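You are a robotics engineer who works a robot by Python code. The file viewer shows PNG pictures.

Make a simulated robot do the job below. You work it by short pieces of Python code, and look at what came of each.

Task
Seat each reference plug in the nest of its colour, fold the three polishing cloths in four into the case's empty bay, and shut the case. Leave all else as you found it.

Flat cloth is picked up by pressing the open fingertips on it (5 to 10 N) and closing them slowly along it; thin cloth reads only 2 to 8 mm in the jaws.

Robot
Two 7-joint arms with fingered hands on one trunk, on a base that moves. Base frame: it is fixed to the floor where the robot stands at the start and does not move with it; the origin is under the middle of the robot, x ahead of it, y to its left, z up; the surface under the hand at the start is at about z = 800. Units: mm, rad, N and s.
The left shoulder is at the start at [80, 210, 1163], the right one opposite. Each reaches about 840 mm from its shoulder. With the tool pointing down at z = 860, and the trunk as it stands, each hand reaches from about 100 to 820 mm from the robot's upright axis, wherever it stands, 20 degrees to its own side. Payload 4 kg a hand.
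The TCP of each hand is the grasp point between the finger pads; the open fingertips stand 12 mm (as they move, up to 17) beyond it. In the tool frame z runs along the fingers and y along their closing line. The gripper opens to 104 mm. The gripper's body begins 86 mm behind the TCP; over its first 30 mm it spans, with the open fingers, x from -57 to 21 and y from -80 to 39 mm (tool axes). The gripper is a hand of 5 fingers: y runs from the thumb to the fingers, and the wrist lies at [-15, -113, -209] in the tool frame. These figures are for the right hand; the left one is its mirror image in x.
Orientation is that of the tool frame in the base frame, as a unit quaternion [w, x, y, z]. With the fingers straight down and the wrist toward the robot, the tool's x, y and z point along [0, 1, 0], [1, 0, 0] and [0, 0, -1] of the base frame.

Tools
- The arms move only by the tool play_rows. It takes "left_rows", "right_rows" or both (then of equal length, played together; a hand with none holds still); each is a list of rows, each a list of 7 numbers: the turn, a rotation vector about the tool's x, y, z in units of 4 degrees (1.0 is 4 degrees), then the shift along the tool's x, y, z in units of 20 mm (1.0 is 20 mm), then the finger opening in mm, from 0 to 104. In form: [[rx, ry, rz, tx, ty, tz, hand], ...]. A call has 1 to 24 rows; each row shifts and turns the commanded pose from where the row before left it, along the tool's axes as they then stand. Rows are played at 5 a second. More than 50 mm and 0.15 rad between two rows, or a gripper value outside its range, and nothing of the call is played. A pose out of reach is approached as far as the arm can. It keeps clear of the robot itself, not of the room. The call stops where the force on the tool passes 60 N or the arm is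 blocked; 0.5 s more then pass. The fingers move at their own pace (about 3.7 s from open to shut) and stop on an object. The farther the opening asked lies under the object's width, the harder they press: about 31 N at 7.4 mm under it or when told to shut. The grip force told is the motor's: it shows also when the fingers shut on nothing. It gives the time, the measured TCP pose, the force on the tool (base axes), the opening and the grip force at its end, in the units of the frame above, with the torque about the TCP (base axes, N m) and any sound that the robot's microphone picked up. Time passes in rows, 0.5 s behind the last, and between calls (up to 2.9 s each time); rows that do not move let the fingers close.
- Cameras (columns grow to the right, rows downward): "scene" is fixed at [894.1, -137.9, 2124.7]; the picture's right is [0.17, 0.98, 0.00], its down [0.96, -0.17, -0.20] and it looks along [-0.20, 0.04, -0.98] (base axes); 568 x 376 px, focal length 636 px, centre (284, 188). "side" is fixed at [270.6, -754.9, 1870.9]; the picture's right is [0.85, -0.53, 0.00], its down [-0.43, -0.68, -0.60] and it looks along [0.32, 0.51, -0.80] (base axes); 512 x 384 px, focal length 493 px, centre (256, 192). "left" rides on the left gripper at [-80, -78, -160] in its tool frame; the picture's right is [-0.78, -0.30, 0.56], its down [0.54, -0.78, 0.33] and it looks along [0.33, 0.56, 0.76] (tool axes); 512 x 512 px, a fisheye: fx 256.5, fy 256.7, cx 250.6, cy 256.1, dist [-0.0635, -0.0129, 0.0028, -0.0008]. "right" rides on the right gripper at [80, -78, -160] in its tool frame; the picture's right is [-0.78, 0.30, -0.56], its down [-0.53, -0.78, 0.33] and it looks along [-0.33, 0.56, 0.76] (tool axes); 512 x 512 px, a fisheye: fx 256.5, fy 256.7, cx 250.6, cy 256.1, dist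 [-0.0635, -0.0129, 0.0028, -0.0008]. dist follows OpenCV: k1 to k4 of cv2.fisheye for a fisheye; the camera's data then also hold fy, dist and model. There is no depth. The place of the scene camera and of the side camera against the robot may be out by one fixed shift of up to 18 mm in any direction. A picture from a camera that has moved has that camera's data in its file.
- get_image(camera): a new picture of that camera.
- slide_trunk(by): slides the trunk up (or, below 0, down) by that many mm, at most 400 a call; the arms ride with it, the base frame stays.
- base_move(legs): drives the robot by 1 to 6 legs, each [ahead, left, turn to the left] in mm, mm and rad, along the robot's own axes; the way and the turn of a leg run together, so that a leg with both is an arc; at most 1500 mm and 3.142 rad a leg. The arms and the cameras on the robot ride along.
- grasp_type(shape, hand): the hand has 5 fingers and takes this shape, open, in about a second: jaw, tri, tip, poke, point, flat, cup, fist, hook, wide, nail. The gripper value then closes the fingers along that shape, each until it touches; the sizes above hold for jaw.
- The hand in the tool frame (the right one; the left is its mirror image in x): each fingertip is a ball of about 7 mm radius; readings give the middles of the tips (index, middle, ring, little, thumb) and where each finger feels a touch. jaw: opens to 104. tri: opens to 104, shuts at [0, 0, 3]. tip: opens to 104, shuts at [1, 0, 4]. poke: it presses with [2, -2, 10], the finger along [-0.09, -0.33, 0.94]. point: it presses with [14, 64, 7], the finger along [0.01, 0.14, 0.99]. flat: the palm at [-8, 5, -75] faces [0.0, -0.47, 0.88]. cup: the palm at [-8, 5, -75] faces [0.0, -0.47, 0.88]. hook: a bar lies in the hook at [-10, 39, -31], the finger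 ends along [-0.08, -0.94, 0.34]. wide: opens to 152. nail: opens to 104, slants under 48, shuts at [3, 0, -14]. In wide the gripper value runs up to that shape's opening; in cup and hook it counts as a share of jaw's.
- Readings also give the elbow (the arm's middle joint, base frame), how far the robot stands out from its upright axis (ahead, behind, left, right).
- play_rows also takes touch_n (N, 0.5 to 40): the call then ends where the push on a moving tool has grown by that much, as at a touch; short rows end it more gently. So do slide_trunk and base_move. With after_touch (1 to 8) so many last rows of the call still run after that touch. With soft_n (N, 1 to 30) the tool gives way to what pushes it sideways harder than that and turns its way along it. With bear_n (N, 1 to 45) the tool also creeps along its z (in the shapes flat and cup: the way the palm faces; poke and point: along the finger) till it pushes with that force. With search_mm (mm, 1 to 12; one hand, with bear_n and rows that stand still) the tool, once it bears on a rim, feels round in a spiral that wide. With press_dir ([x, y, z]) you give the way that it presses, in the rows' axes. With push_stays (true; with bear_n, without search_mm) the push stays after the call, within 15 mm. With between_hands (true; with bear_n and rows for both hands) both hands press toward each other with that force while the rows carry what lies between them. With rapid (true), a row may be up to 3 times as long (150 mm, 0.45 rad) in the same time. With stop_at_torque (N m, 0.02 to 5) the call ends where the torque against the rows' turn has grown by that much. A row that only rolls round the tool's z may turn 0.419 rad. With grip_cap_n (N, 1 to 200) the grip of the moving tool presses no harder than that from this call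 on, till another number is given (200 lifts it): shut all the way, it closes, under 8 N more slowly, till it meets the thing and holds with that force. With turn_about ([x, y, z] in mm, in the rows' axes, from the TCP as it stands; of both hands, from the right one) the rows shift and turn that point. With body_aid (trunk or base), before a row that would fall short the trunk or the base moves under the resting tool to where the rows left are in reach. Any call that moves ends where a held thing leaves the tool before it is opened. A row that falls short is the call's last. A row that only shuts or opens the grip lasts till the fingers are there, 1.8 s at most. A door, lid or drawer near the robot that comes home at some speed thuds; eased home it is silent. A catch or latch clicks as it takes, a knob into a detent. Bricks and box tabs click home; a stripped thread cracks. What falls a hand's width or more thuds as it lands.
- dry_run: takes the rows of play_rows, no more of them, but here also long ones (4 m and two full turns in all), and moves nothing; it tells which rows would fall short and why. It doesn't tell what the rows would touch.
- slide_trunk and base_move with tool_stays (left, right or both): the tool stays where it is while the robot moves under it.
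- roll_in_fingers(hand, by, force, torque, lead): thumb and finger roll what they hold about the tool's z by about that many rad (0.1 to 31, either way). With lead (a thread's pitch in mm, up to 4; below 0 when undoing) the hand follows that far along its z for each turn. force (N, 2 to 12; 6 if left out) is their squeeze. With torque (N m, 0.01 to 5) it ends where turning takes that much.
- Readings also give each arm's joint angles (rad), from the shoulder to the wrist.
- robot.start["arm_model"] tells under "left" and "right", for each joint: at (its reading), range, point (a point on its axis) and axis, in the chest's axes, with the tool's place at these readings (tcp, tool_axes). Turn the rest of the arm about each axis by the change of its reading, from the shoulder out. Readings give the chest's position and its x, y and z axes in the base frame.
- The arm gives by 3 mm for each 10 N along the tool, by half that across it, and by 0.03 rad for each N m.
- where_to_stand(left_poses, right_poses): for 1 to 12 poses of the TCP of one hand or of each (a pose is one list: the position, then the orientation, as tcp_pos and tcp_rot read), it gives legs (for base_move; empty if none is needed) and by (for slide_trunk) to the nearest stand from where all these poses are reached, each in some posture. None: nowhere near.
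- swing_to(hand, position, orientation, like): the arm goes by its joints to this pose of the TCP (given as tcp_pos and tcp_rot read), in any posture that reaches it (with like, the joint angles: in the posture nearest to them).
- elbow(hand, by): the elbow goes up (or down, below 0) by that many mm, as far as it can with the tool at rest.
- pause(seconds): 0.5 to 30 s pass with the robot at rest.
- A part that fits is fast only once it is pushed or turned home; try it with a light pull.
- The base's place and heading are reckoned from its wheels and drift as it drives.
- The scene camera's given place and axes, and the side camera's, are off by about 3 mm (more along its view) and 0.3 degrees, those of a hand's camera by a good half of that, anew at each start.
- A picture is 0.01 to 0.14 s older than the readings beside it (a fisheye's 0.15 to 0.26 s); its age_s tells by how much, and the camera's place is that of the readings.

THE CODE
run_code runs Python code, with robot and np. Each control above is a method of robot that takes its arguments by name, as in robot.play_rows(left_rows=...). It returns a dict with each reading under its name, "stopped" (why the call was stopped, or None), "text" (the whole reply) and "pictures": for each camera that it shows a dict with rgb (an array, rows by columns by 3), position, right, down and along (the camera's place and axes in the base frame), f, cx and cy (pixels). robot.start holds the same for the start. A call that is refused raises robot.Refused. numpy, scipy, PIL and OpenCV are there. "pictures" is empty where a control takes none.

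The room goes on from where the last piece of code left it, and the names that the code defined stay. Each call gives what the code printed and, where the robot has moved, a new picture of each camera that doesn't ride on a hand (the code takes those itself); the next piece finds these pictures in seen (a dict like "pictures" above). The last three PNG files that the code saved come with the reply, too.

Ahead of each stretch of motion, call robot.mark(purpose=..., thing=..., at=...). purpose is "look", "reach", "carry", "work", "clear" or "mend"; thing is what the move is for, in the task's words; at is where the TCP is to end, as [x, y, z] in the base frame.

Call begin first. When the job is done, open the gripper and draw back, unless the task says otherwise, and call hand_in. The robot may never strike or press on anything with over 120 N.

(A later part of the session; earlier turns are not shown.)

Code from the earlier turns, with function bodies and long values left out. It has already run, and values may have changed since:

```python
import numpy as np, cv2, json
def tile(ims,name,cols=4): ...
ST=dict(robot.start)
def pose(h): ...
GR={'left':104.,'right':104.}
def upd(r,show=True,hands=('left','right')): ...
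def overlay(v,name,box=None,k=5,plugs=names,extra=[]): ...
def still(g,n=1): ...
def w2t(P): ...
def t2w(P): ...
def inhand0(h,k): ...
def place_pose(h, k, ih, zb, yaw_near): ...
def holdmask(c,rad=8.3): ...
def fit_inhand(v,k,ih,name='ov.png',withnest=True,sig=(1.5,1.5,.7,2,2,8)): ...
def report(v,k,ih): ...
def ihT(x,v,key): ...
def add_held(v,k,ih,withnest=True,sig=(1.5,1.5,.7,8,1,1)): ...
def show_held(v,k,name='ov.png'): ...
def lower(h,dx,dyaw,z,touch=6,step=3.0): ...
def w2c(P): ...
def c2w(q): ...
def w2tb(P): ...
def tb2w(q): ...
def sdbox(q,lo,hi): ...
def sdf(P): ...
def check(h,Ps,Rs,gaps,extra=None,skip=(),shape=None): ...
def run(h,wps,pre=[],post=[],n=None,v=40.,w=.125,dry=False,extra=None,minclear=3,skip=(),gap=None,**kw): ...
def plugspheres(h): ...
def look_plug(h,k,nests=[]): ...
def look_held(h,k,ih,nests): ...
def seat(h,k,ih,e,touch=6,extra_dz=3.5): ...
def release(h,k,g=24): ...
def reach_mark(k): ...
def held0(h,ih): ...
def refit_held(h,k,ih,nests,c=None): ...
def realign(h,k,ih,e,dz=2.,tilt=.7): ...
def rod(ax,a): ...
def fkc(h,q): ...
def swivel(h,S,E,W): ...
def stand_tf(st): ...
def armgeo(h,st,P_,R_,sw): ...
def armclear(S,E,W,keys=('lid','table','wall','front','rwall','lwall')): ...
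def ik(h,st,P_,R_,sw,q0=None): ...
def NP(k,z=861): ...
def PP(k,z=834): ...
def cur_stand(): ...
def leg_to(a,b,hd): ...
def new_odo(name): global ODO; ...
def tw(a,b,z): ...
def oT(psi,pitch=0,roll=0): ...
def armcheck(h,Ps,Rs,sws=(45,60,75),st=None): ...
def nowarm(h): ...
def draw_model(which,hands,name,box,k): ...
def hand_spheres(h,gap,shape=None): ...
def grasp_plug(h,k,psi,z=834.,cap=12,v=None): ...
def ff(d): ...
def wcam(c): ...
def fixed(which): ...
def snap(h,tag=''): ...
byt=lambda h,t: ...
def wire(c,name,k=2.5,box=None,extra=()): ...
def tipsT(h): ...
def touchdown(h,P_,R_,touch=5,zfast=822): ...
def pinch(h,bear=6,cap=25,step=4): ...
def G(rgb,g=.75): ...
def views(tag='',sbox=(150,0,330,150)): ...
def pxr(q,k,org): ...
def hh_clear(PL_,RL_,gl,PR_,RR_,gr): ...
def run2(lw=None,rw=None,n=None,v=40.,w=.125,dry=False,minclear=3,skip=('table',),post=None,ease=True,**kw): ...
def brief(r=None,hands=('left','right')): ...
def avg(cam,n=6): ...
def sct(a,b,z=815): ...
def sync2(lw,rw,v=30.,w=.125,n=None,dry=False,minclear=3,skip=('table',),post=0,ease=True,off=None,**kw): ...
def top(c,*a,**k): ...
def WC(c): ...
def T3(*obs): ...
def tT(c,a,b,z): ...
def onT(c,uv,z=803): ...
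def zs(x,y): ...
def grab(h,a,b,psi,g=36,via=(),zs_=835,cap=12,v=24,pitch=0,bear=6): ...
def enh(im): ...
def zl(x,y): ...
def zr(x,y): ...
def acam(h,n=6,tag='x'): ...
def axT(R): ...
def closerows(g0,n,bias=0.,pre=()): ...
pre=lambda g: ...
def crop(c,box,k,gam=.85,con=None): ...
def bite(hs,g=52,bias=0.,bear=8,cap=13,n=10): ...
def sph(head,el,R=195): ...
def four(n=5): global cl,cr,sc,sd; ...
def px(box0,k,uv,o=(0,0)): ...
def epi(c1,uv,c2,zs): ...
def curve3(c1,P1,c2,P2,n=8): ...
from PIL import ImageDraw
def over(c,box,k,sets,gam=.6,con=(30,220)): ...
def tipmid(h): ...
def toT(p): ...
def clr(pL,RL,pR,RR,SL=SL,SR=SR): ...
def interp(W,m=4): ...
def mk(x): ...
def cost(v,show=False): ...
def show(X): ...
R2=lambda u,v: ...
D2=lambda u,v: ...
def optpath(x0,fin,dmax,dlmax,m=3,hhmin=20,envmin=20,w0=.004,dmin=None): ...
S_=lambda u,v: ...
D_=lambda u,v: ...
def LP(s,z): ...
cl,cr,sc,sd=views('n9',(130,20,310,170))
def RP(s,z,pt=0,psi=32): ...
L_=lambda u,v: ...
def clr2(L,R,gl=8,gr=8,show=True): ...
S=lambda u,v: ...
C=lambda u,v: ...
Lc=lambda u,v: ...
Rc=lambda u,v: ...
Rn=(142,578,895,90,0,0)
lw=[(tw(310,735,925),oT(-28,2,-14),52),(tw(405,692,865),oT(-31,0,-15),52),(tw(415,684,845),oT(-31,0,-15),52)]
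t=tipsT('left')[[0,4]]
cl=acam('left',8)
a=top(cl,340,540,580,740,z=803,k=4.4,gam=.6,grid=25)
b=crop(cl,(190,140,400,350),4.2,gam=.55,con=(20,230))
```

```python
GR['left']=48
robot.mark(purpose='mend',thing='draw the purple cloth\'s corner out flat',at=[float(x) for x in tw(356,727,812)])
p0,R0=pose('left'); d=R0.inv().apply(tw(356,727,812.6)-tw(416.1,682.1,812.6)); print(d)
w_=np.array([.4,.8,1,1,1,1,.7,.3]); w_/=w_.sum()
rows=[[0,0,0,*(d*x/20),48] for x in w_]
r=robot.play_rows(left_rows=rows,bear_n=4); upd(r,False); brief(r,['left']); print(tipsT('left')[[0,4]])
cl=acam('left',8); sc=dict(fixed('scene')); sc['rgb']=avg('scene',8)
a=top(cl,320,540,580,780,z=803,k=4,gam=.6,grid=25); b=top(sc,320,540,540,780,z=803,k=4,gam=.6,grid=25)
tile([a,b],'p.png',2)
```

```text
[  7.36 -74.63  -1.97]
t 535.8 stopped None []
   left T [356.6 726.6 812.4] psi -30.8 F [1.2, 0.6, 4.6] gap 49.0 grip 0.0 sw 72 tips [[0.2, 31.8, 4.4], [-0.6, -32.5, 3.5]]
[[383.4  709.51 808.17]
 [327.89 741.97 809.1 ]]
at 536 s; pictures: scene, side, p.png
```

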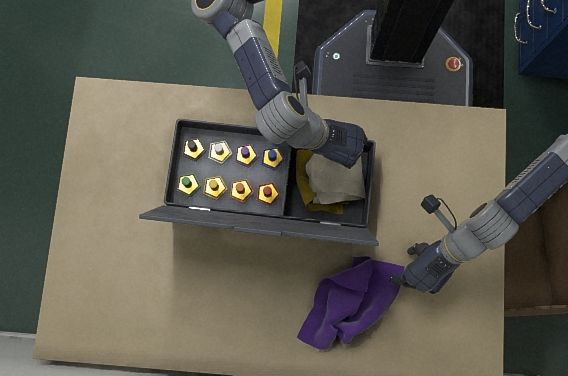

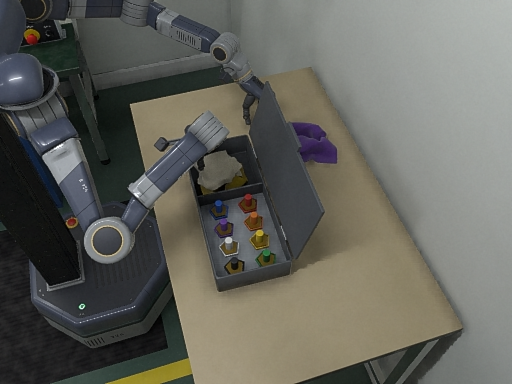

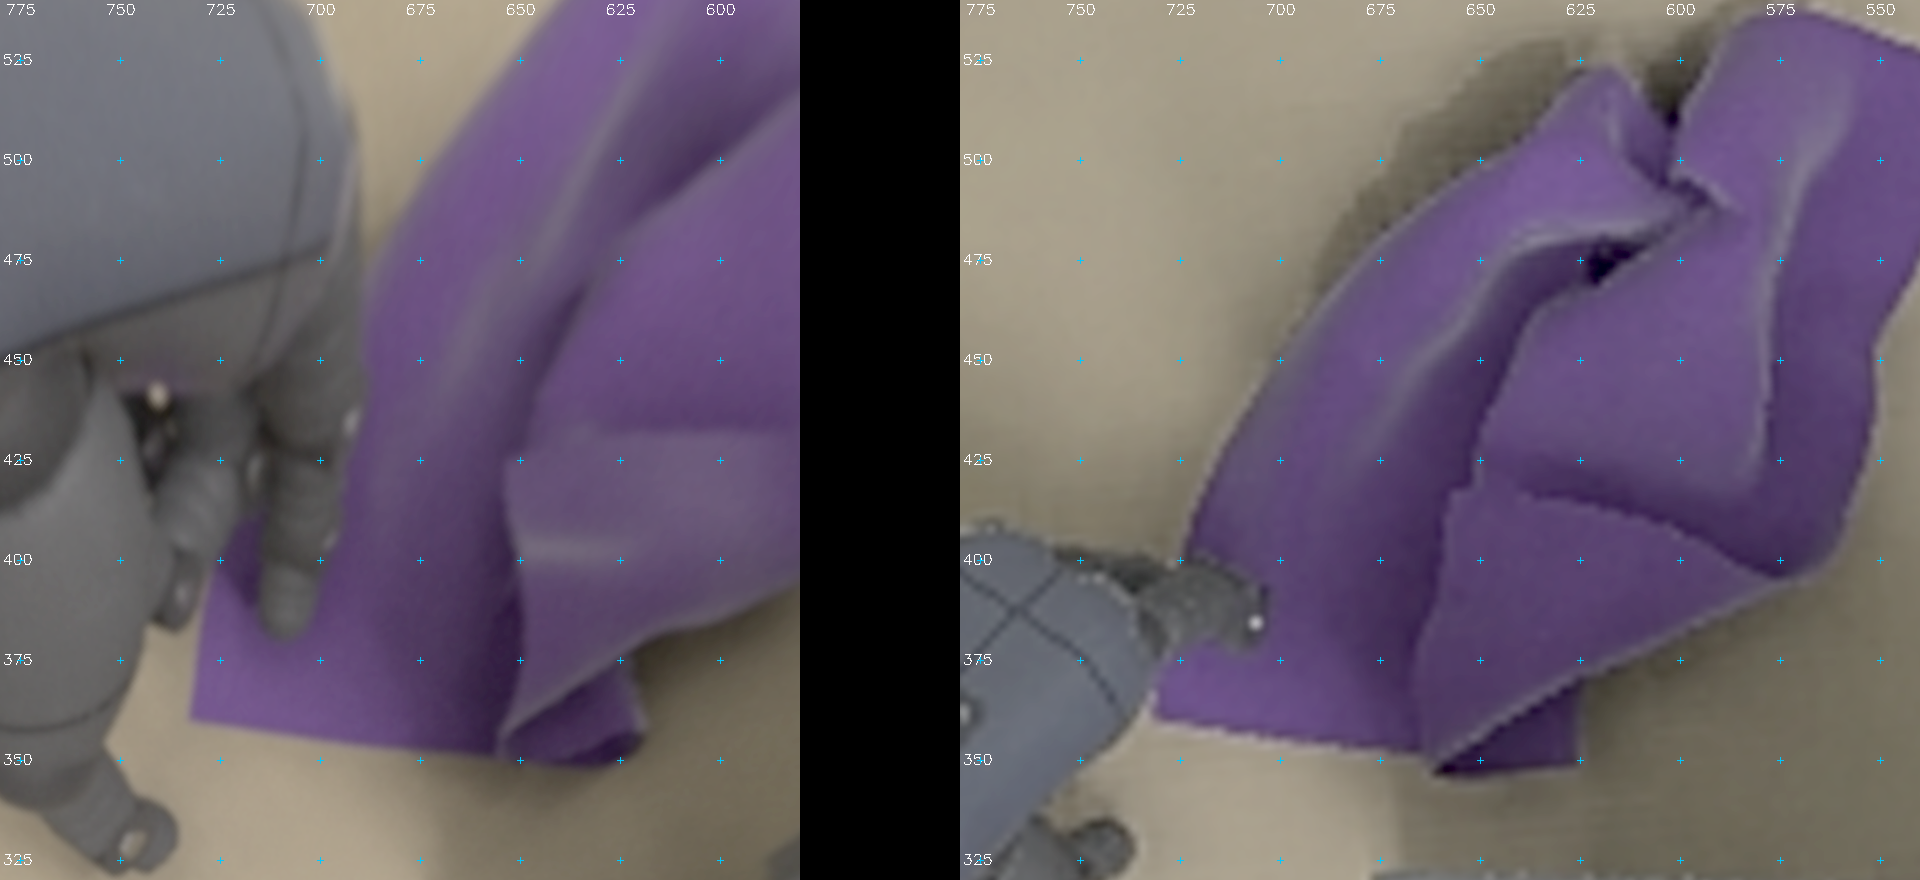

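```python
four(8)
tile([crop(cl,(190,130,400,360),4,gam=.55,con=(20,230)),crop(sc,(335,245,415,335),10,gam=.6,con=(20,230))],'p.png',2)
crop(cr,(330,120,512,400),3.3,gam=.6,con=(20,230)).save('r.png')
```

```text
at 536 s; pictures: p.png, r.png
```

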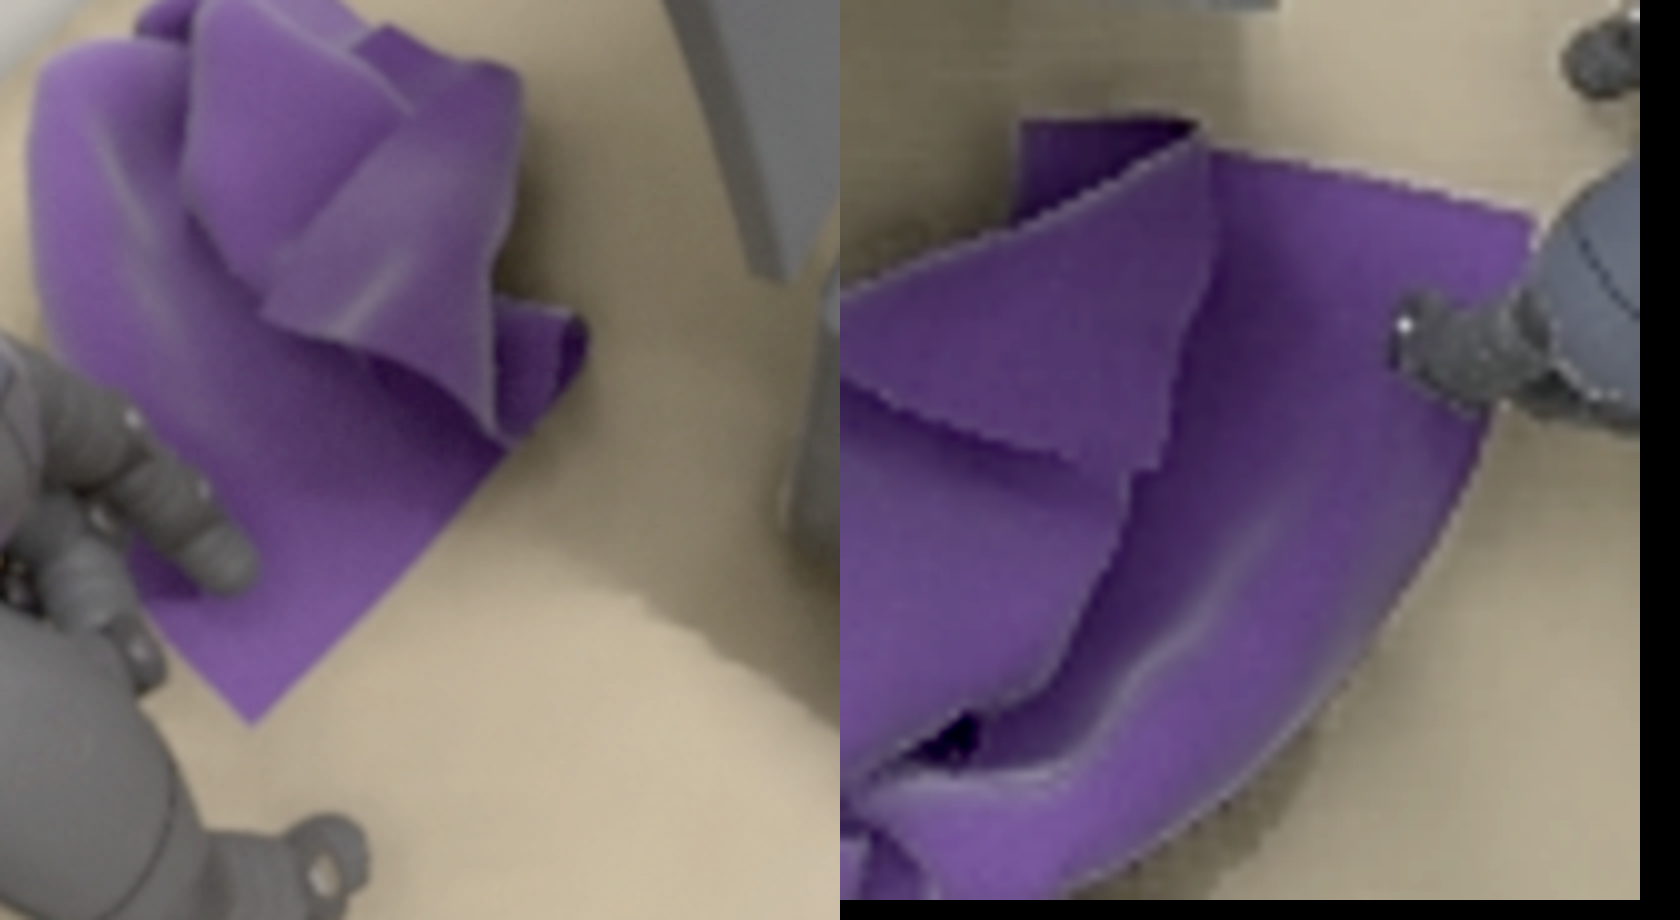

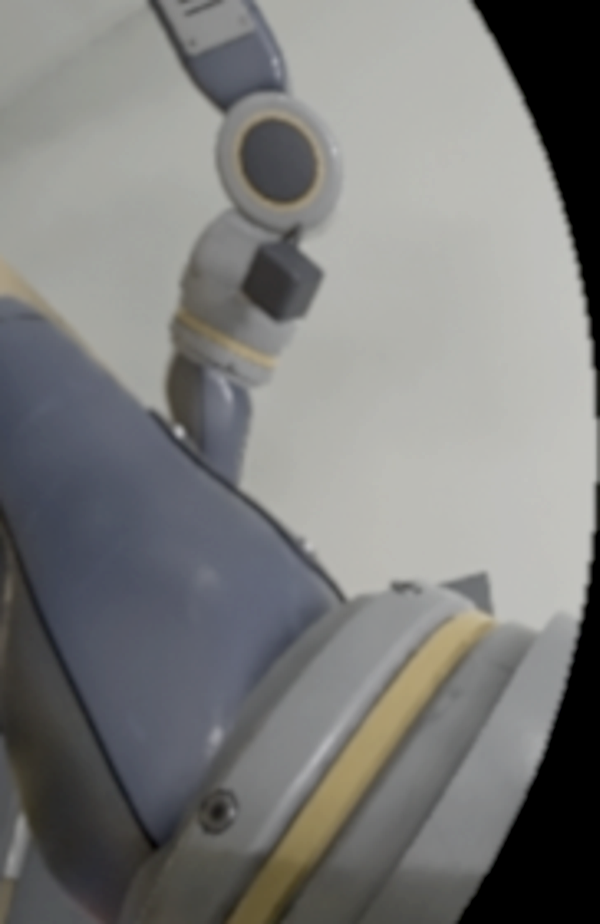

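```python
robot.mark(purpose='reach',thing='purple polishing cloth, near corner',at=[float(x) for x in tw(383,707,819)])
lw=[(tw(356,726,832),oT(-29,0,-15),54),(tw(370,716,850),oT(-19,0,-15),54),(tw(383,707,842),oT(-11,0,-15),54),(tw(383,707,821),oT(-11,0,-15),54)]
r=run2(lw=lw,v=16); print(tipsT('left')[[0,4]])
cl=acam('left',8)
a=top(cl,320,500,600,780,z=803,k=4.6,gam=.6,grid=25); b=crop(cl,(190,140,400,370),4,gam=.55,con=(20,230))
d=ImageDraw.Draw(a)
for t in tipsT('left')[[0,4]]:
    u,v=(780-t[1])*4.6,(500-t[0])*4.6; d.ellipse([u-32,v-32,u+32,v+32],outline='red')
tile([a,b],'p.png',2)
```

```text
left clear {} arm {57: (111.0, 'lid', 7), 72: (111.0, 'lid', 7)} Dmax 521
8 rows; hands apart (99, 7, (-86, -88, -173), (-42, 24, -76)) ['every row is in reach']
t 537.7 stopped None []
   left T [381.8 708.  817.9] psi -11.1 F [-0.2, 1.8, 0.7] gap 54.4 grip 0.1 sw 75 tips [[0.1, 33.9, 4.4], [-0.9, -35.1, 3.3]]
[[414.81 700.44 813.52]
 [346.98 713.08 815.05]]
at 538 s; pictures: scene, side, p.png
```

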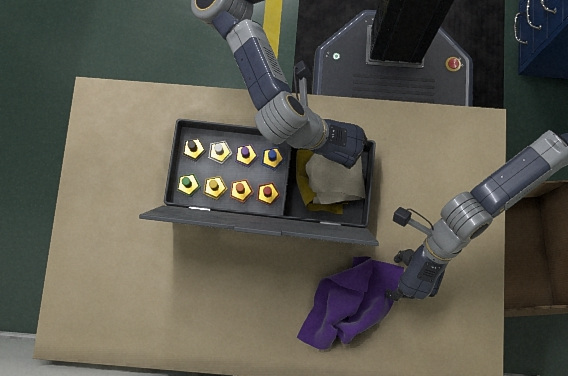

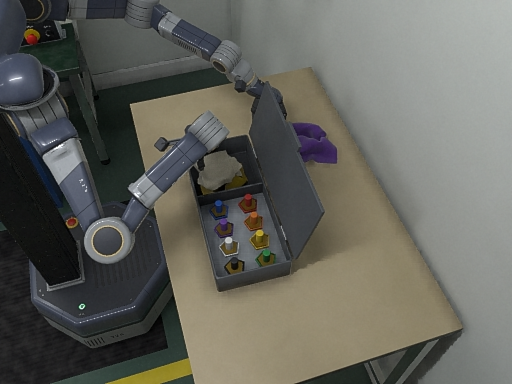

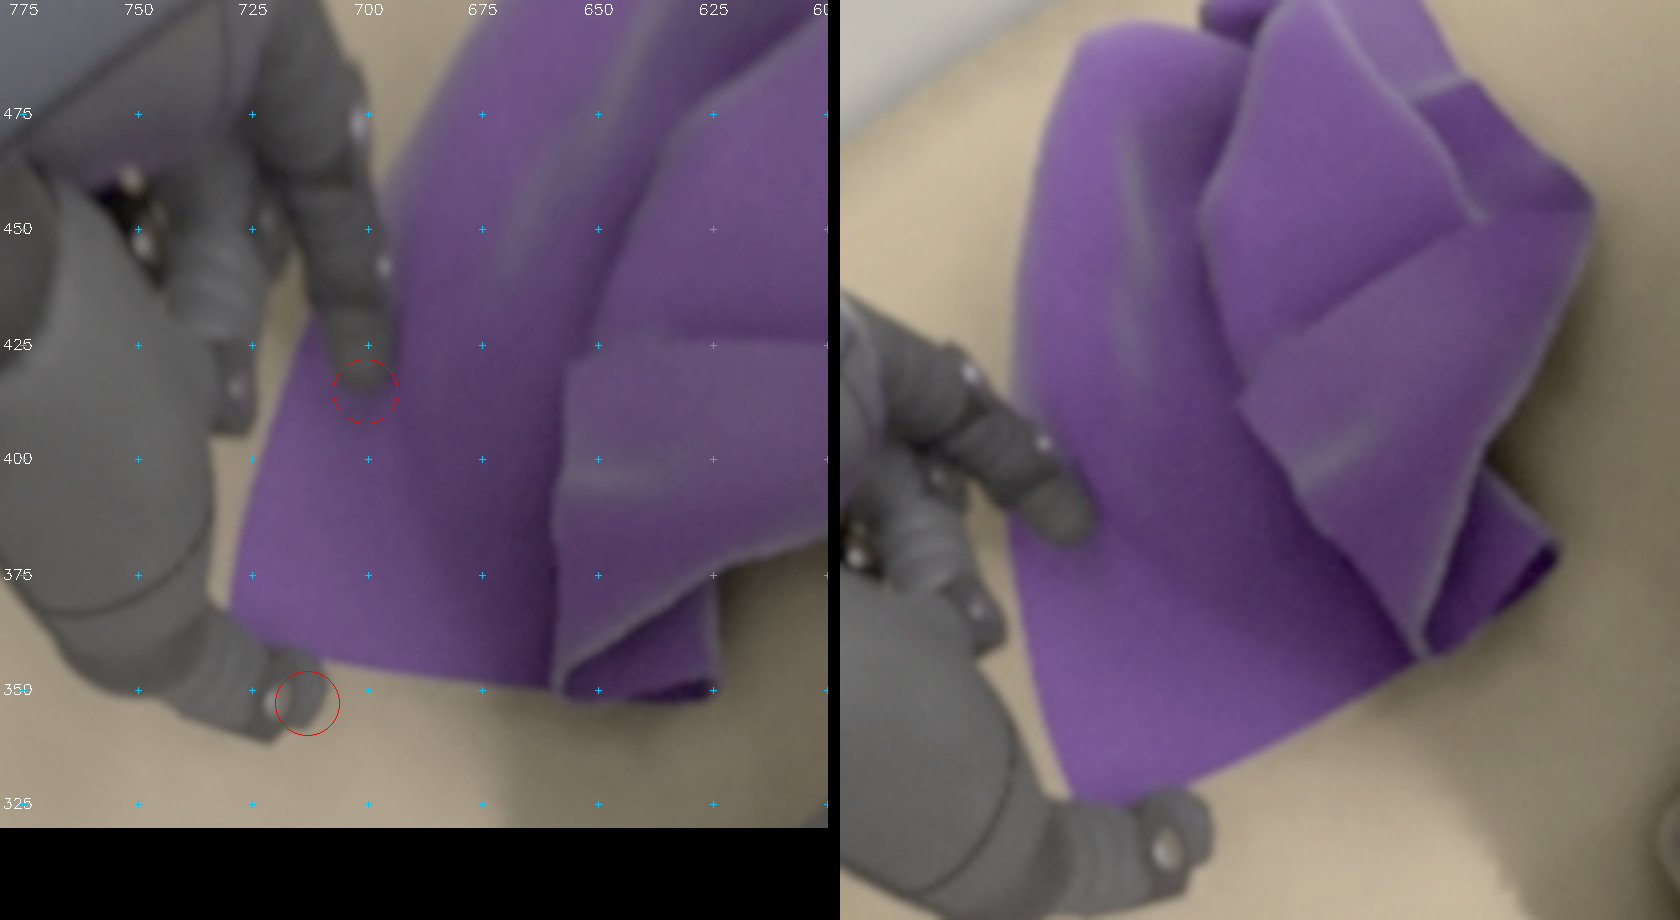

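```python
robot.mark(purpose='work',thing='pinch the purple cloth\'s corner',at=[float(x) for x in tw(382,708,811)])
r=bite('left',g=54,bias=0.,bear=8,cap=13)
t=tipsT('left')[[0,4]]; print(t,np.linalg.norm(t[0]-t[1]))
cl=acam('left',8)
a=top(cl,320,500,600,780,z=803,k=4.6,gam=.6,grid=25); b=crop(cl,(190,140,400,370),4,gam=.55,con=(20,230))
tile([a,b],'p.png',2)
```

```text
t 539.7 stopped stopped in row 6 (left hand): the held thing left the tool; the commanded pose is now the measured one []
   left T [381.9 704.2 812.4] psi -11.3 F [0.4, 0.5, 3.1] gap 47.2 grip 0.1 sw 75 tips [[-0.3, 31.0, 4.4], [0.0, -33.2, 3.0]]
[[411.99 696.73 808.08]
 [349.17 709.95 809.66]] 64.21596374734229
at 540 s; pictures: scene, side, p.png
```

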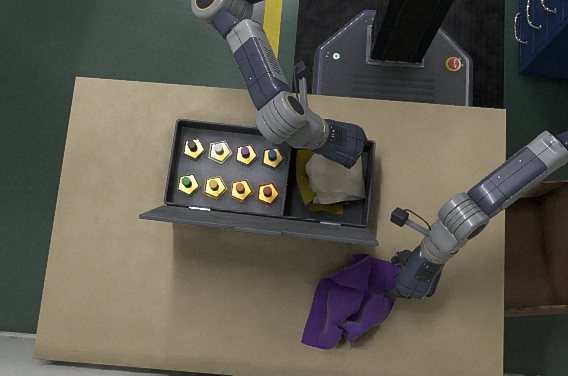

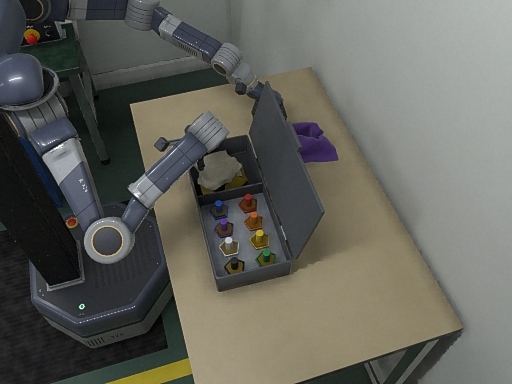

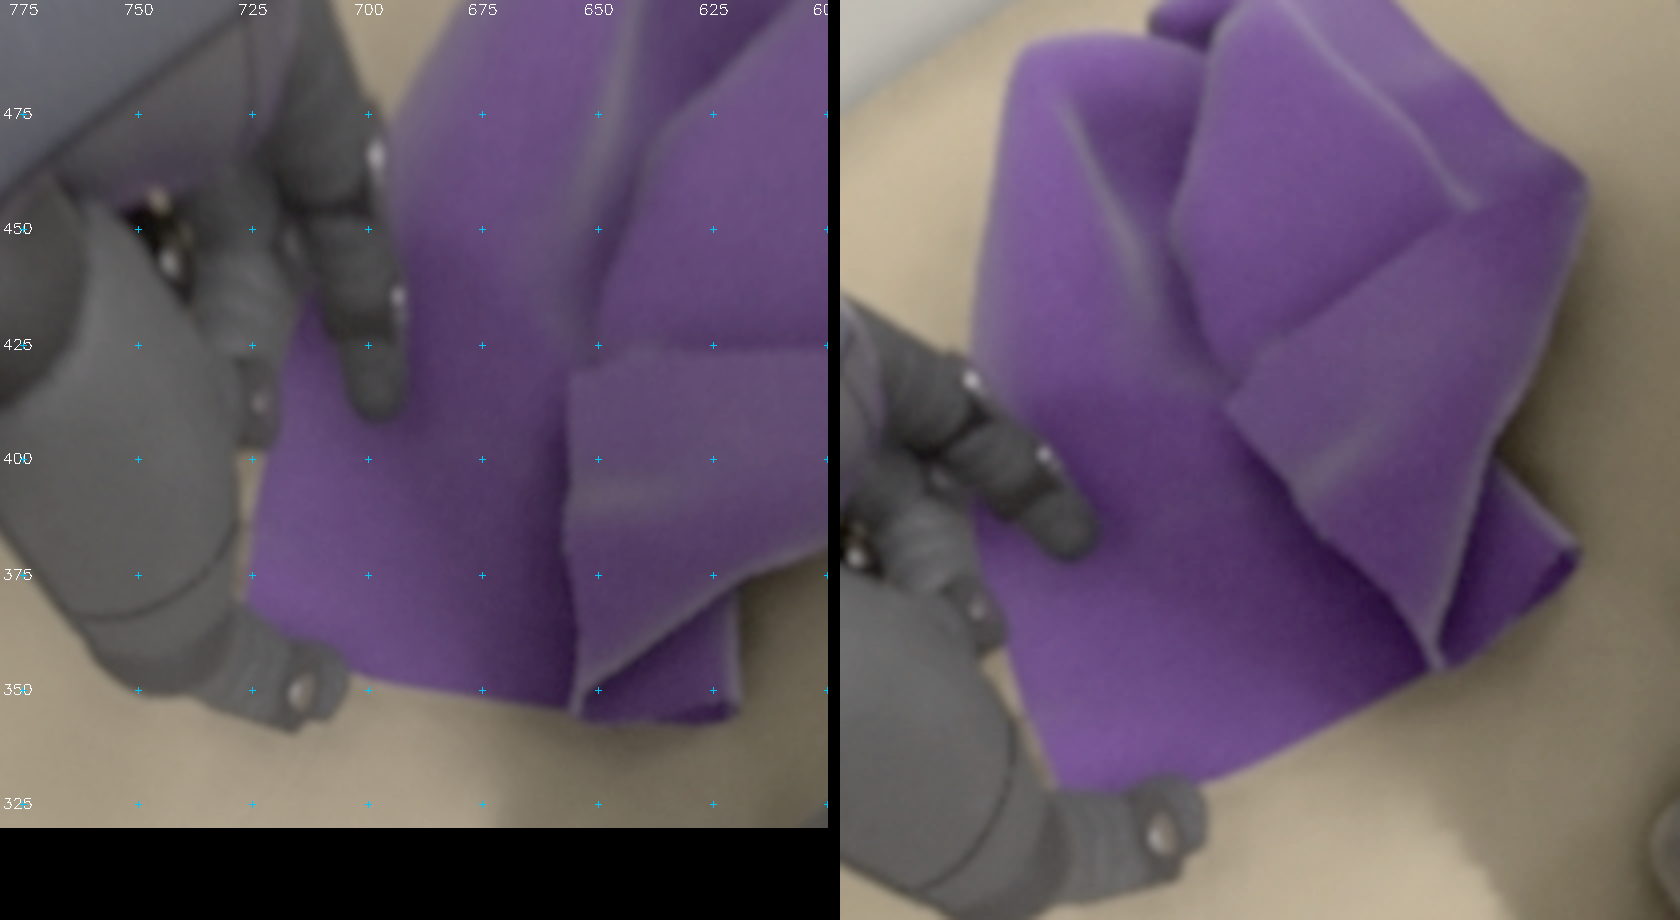

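```python
rows=[[0,0,0,0,0,0,g] for g in (41,36,31,26,21,16,12,0,0)]
r=robot.play_rows(left_rows=[[0,0,0,0,0,.04,46]]+rows,bear_n=8,grip_cap_n=13); GR['left']=0; upd(r,False); brief(r,['left'])
t=tipsT('left')[[0,4]]; print(t,np.linalg.norm(t[0]-t[1]))
cl=acam('left',8)
a=top(cl,320,500,600,780,z=803,k=4.6,gam=.6,grid=25); b=crop(cl,(190,140,400,370),4,gam=.55,con=(20,230))
tile([a,b],'p.png',2)
```

```text
t 578.1 stopped None []
   left T [382.  703.5 813.3] psi -11.3 F [-0.4, 2.8, 7.4] gap 0.0 grip 13.1 sw 73 tips [[-2.6, 4.2, 4.1], [-1.2, -10.2, 4.5]]
[[385.37 699.17 810.01]
 [371.49 703.21 809.31]] 14.473423921104569
at 578 s; pictures: scene, side, p.png
```

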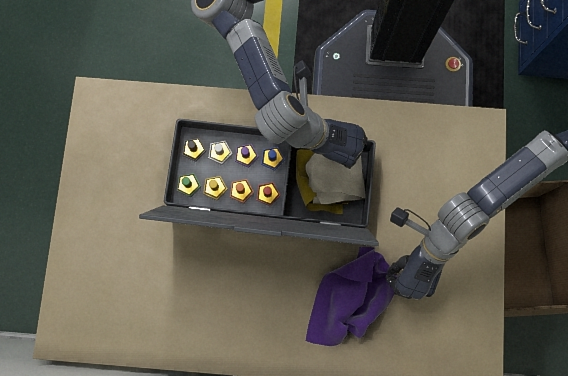

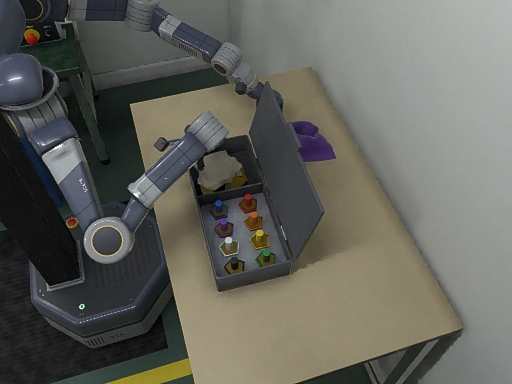

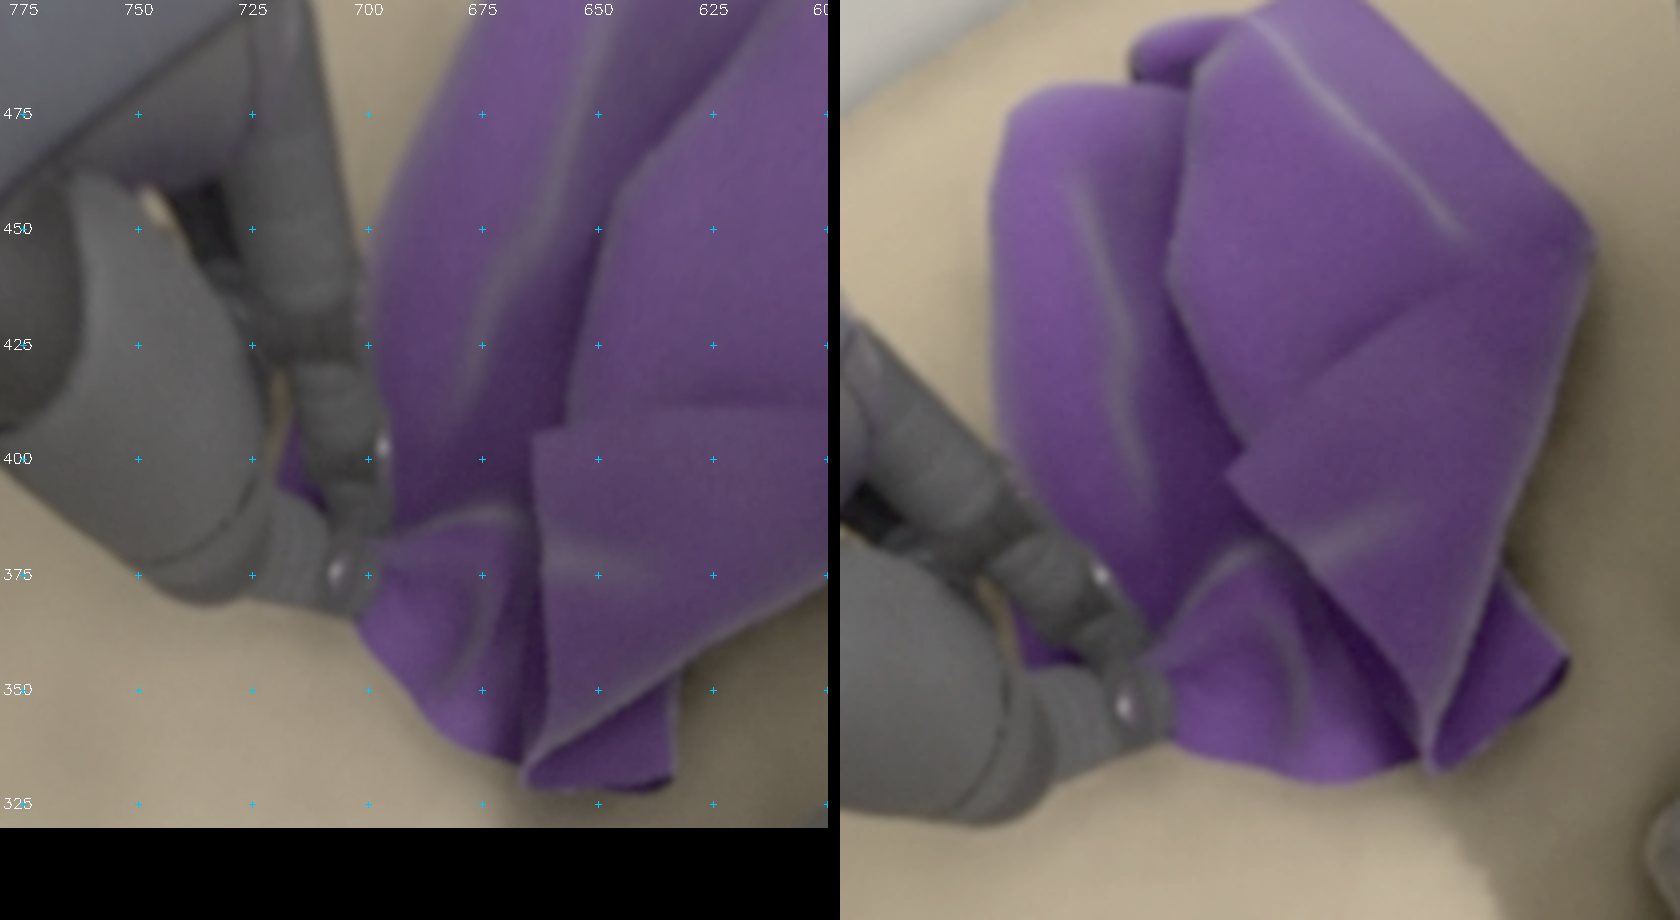

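```python
lw=[(tw(384,722,838),oT(-11,0,-15),0),(tw(385,800,920),oT(-11,4,-15),0),(tw(355,850,1020),oT(-9,10,-13),0),(tw(290,848,1105),oT(-6,16,-10),0),(tw(215,835,1140),oT(-3,20,-8),0)]
rw=[(tw(142,580,905),oT(88,0,0),46),(tw(142,588,925),oT(75,3,8),46),(tw(145,605,945),oT(55,6,22),46),(tw(150,630,957),oT(35,8,38),46),(tw(160,660,962),oT(18,10,52),46)]
sync2(lw,rw,v=28,dry=True,off={'left':(0,0,-3)})
```

```text
left clear {} arm {58: (114.0, 'lid', 0), 73: (114.0, 'lid', 0)} Dmax 521
right clear {'front': (24.1, 0, (3, 30, 4))} arm {40: (118.0, 'table', 0), 55: (140.0, 'front', 18)} Dmax 354
19 rows; hands apart (99, 0, (-86, -88, -173), (-42, 24, -76)) TCP dist 256..332 ['every row is in reach']
at 578 s; pictures: scene, side
```

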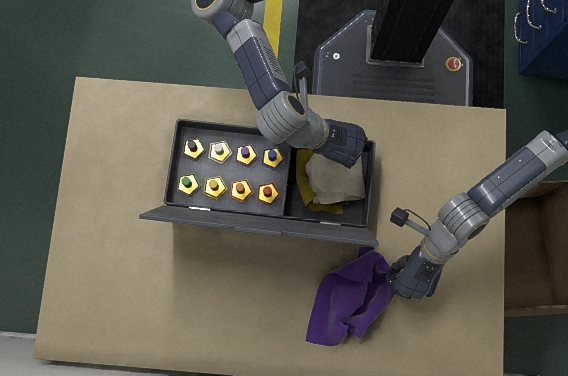

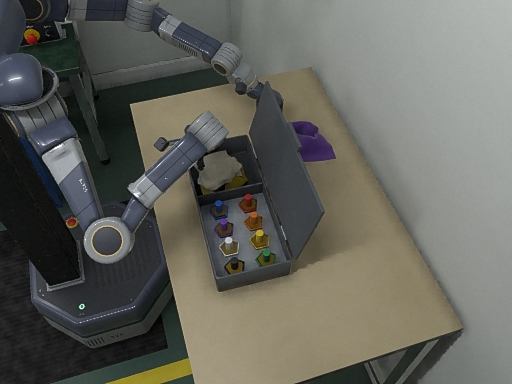

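```python
robot.mark(purpose='carry',thing='purple cloth, lifted by a corner to open it out',at=[float(x) for x in tw(215,835,1140)])
r=sync2(lw,rw,v=28,off={'left':(0,0,-3)},post=3)
four(8)
t=tipsT('left')[[0,4]]; print(t,np.linalg.norm(t[0]-t[1]))
tile([crop(cl,(60,100,460,500),2.3,gam=.6,con=(20,230)),crop(cr,(0,0,512,512),1.9,gam=.6,con=(20,230))],'h.png',2)
tile([crop(sd,(130,0,290,170),5.5,gam=.6),crop(sc,(390,80,568,260),5,gam=.6)],'f.png',2)
```

```text
left clear {} arm {58: (114.0, 'lid', 0), 73: (114.0, 'lid', 0)} Dmax 521
right clear {'front': (24.1, 0, (3, 30, 4))} arm {40: (118.0, 'table', 0), 55: (140.0, 'front', 18)} Dmax 354
19 rows; hands apart (99, 0, (-86, -88, -173), (-42, 24, -76)) TCP dist 256..332 ['every row is in reach']
t 582.7 stopped None []
   left T [ 215.1  834.4 1139.1] psi -3.2 F [-0.7, 0.8, -2.1] gap 0.0 grip 5.7 sw 85 tips [[-2.6, 4.2, 4.1], [0.6, -9.7, 3.4]]
   right T [160.4 660.6 961.9] psi 17.9 F [-1.3, -1.0, 0.8] gap 47.2 grip 0.1 sw 35 tips [[-0.3, 29.8, 3.9], [0.1, -30.8, 2.6]]
[[ 220.14  830.96 1137.02]
 [ 207.17  834.95 1132.58]] 14.280756282494208
at 586 s; pictures: scene, side, h.png, f.png
```

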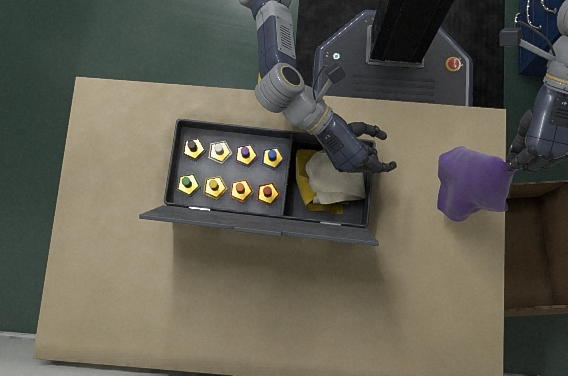

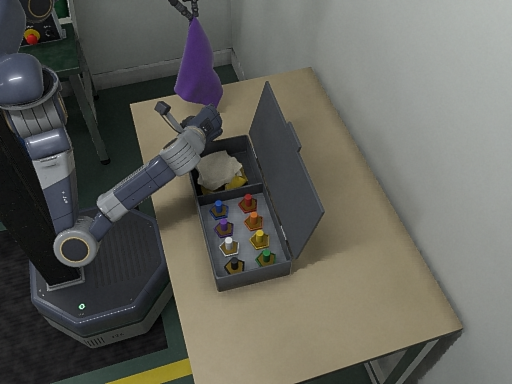

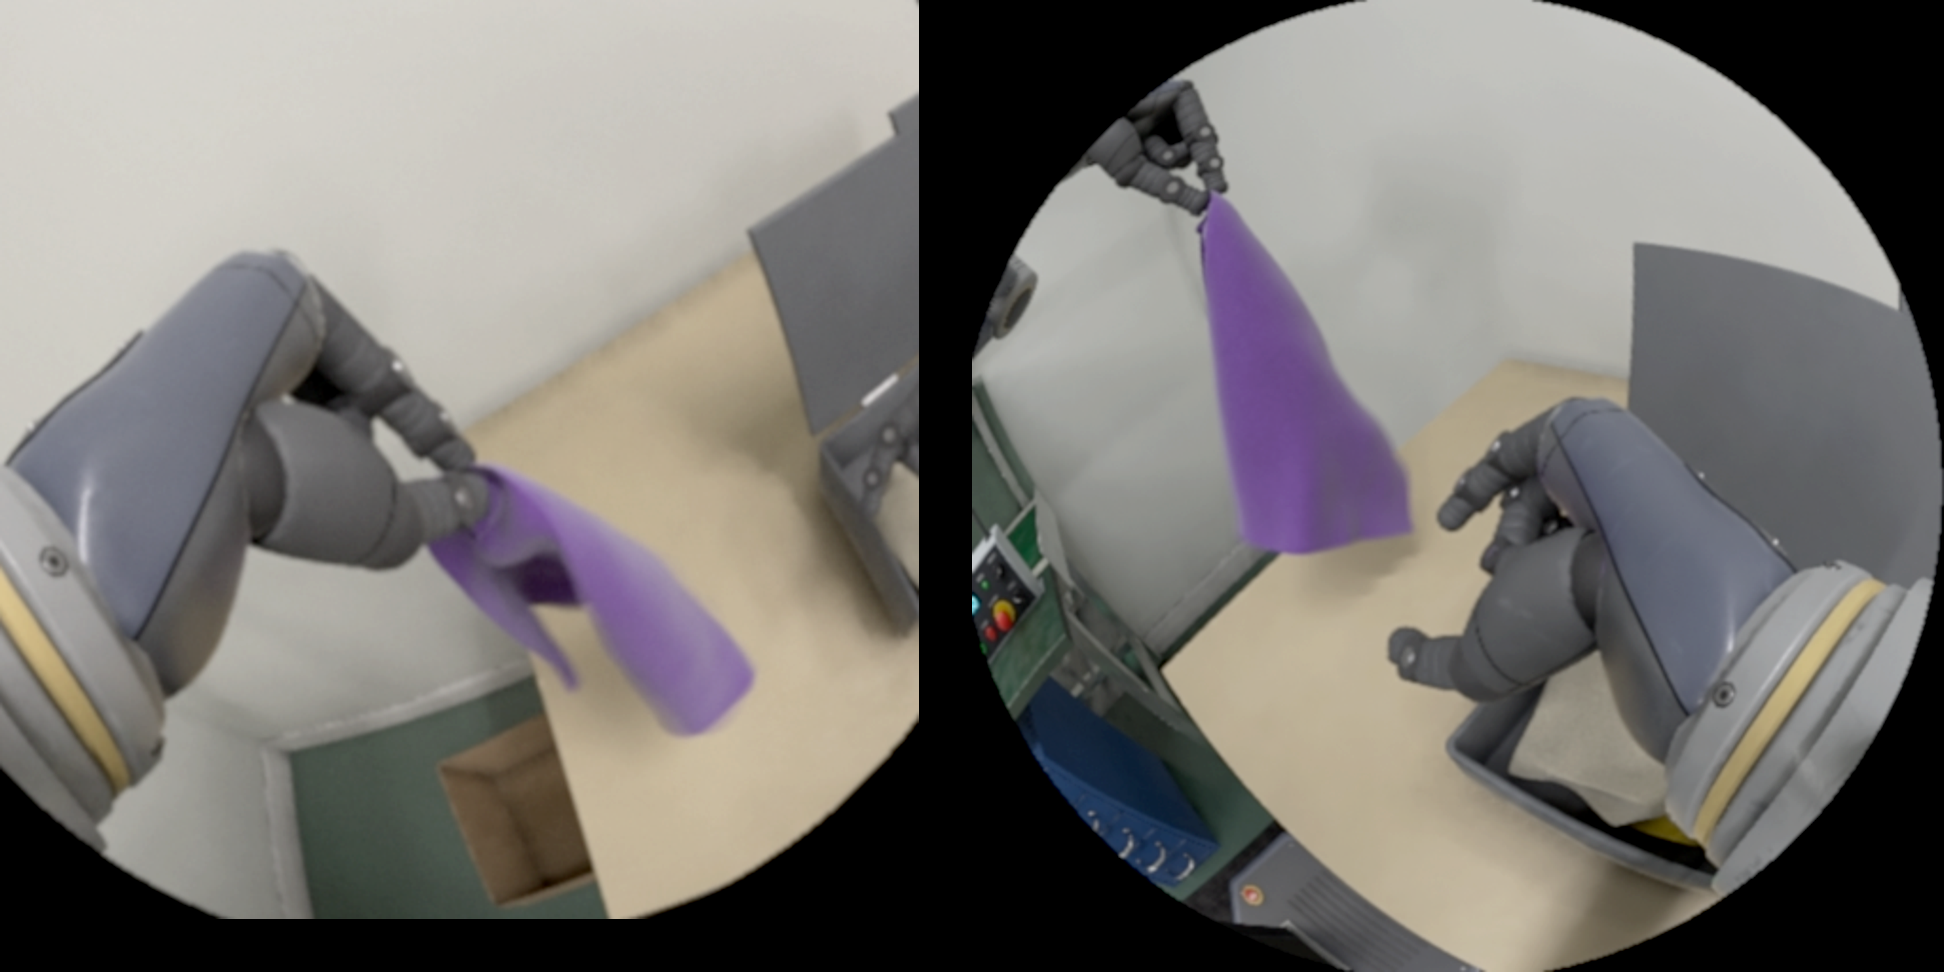

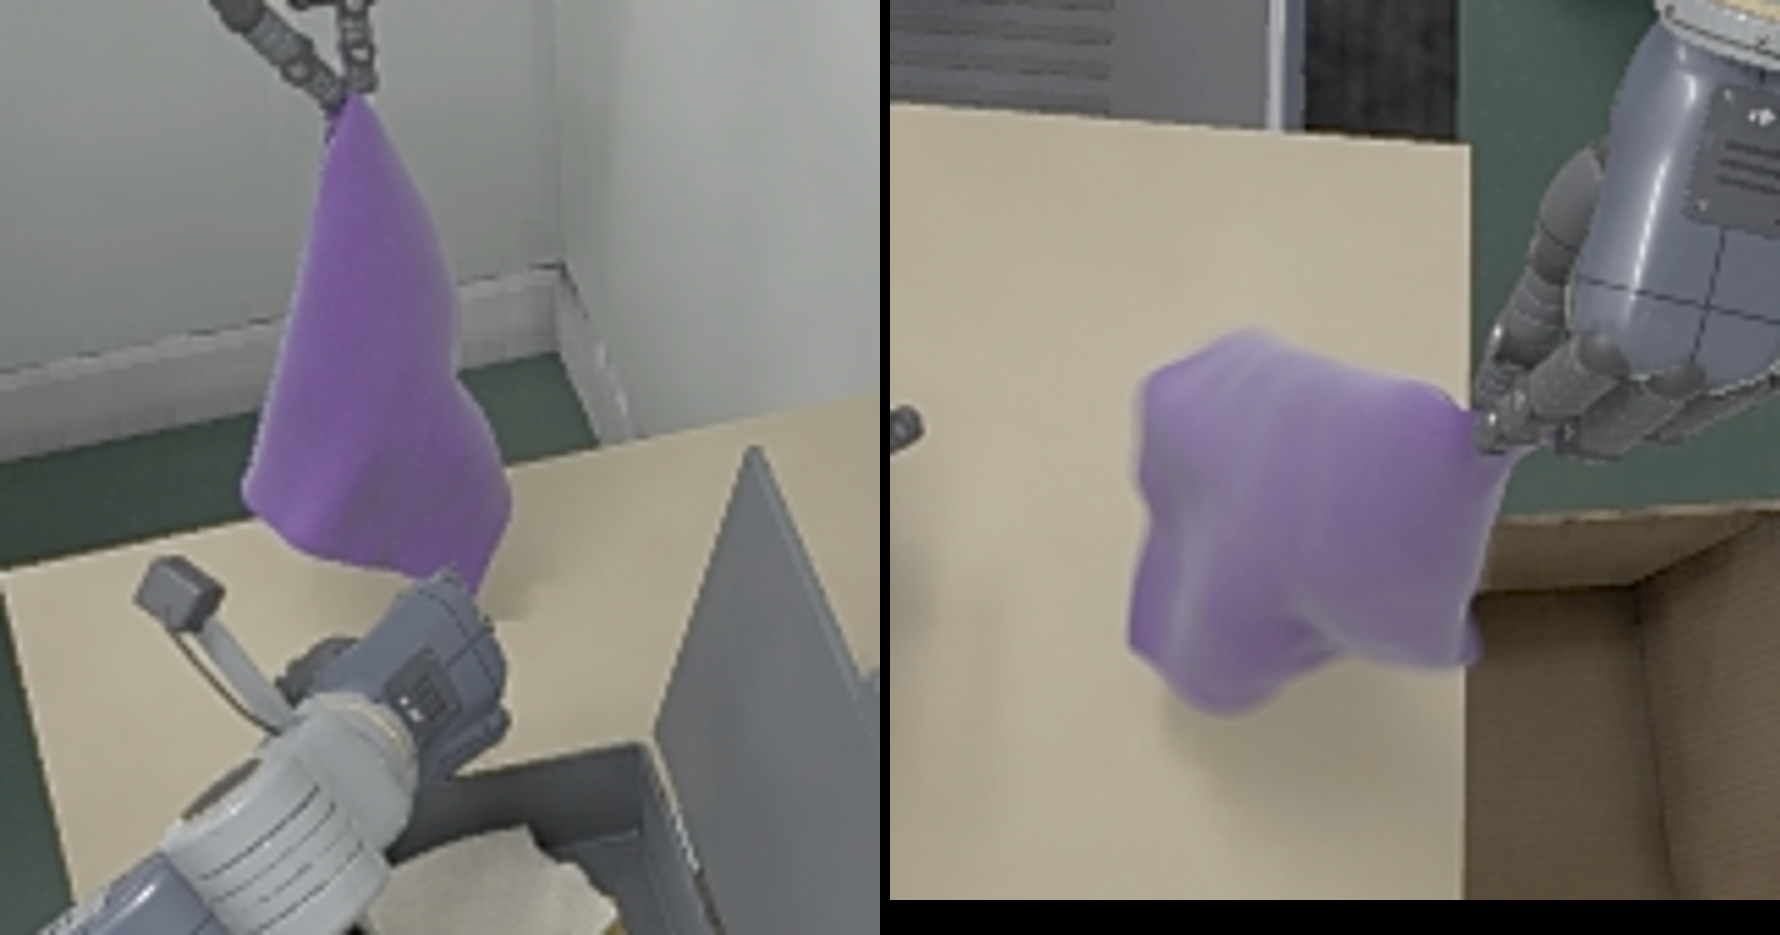

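```python
four(8)
tile([crop(cl,(270,330,410,440),7,gam=.5,con=(40,230)),crop(cr,(100,85,250,305),4.2,gam=.5,con=(40,230))],'h.png',2)
tile([crop(sd,(165,5,235,120),8,gam=.5,con=(40,230)),crop(sc,(425,135,525,230),9.5,gam=.5,con=(40,230))],'f.png',2)
print(ST['left_joint angles'],ST['right_joint angles']); print([ (np.round(j['range'],2)) for j in robot.start['arm_model']['left']['joints']] if 'joints' in robot.start['arm_model']['left'] else robot.start['arm_model']['left'].keys())
```

```text
[0.623, 1.74, -1.094, 2.086, 0.997, -1.587, 1.354] [1.452, 0.576, -1.328, 1.955, 1.527, -1.225, 0.133]
dict_keys(['at', 'range', 'point', 'axis', 'slides', 'tcp', 'tool_axes'])
at 586 s; pictures: h.png, f.png
```

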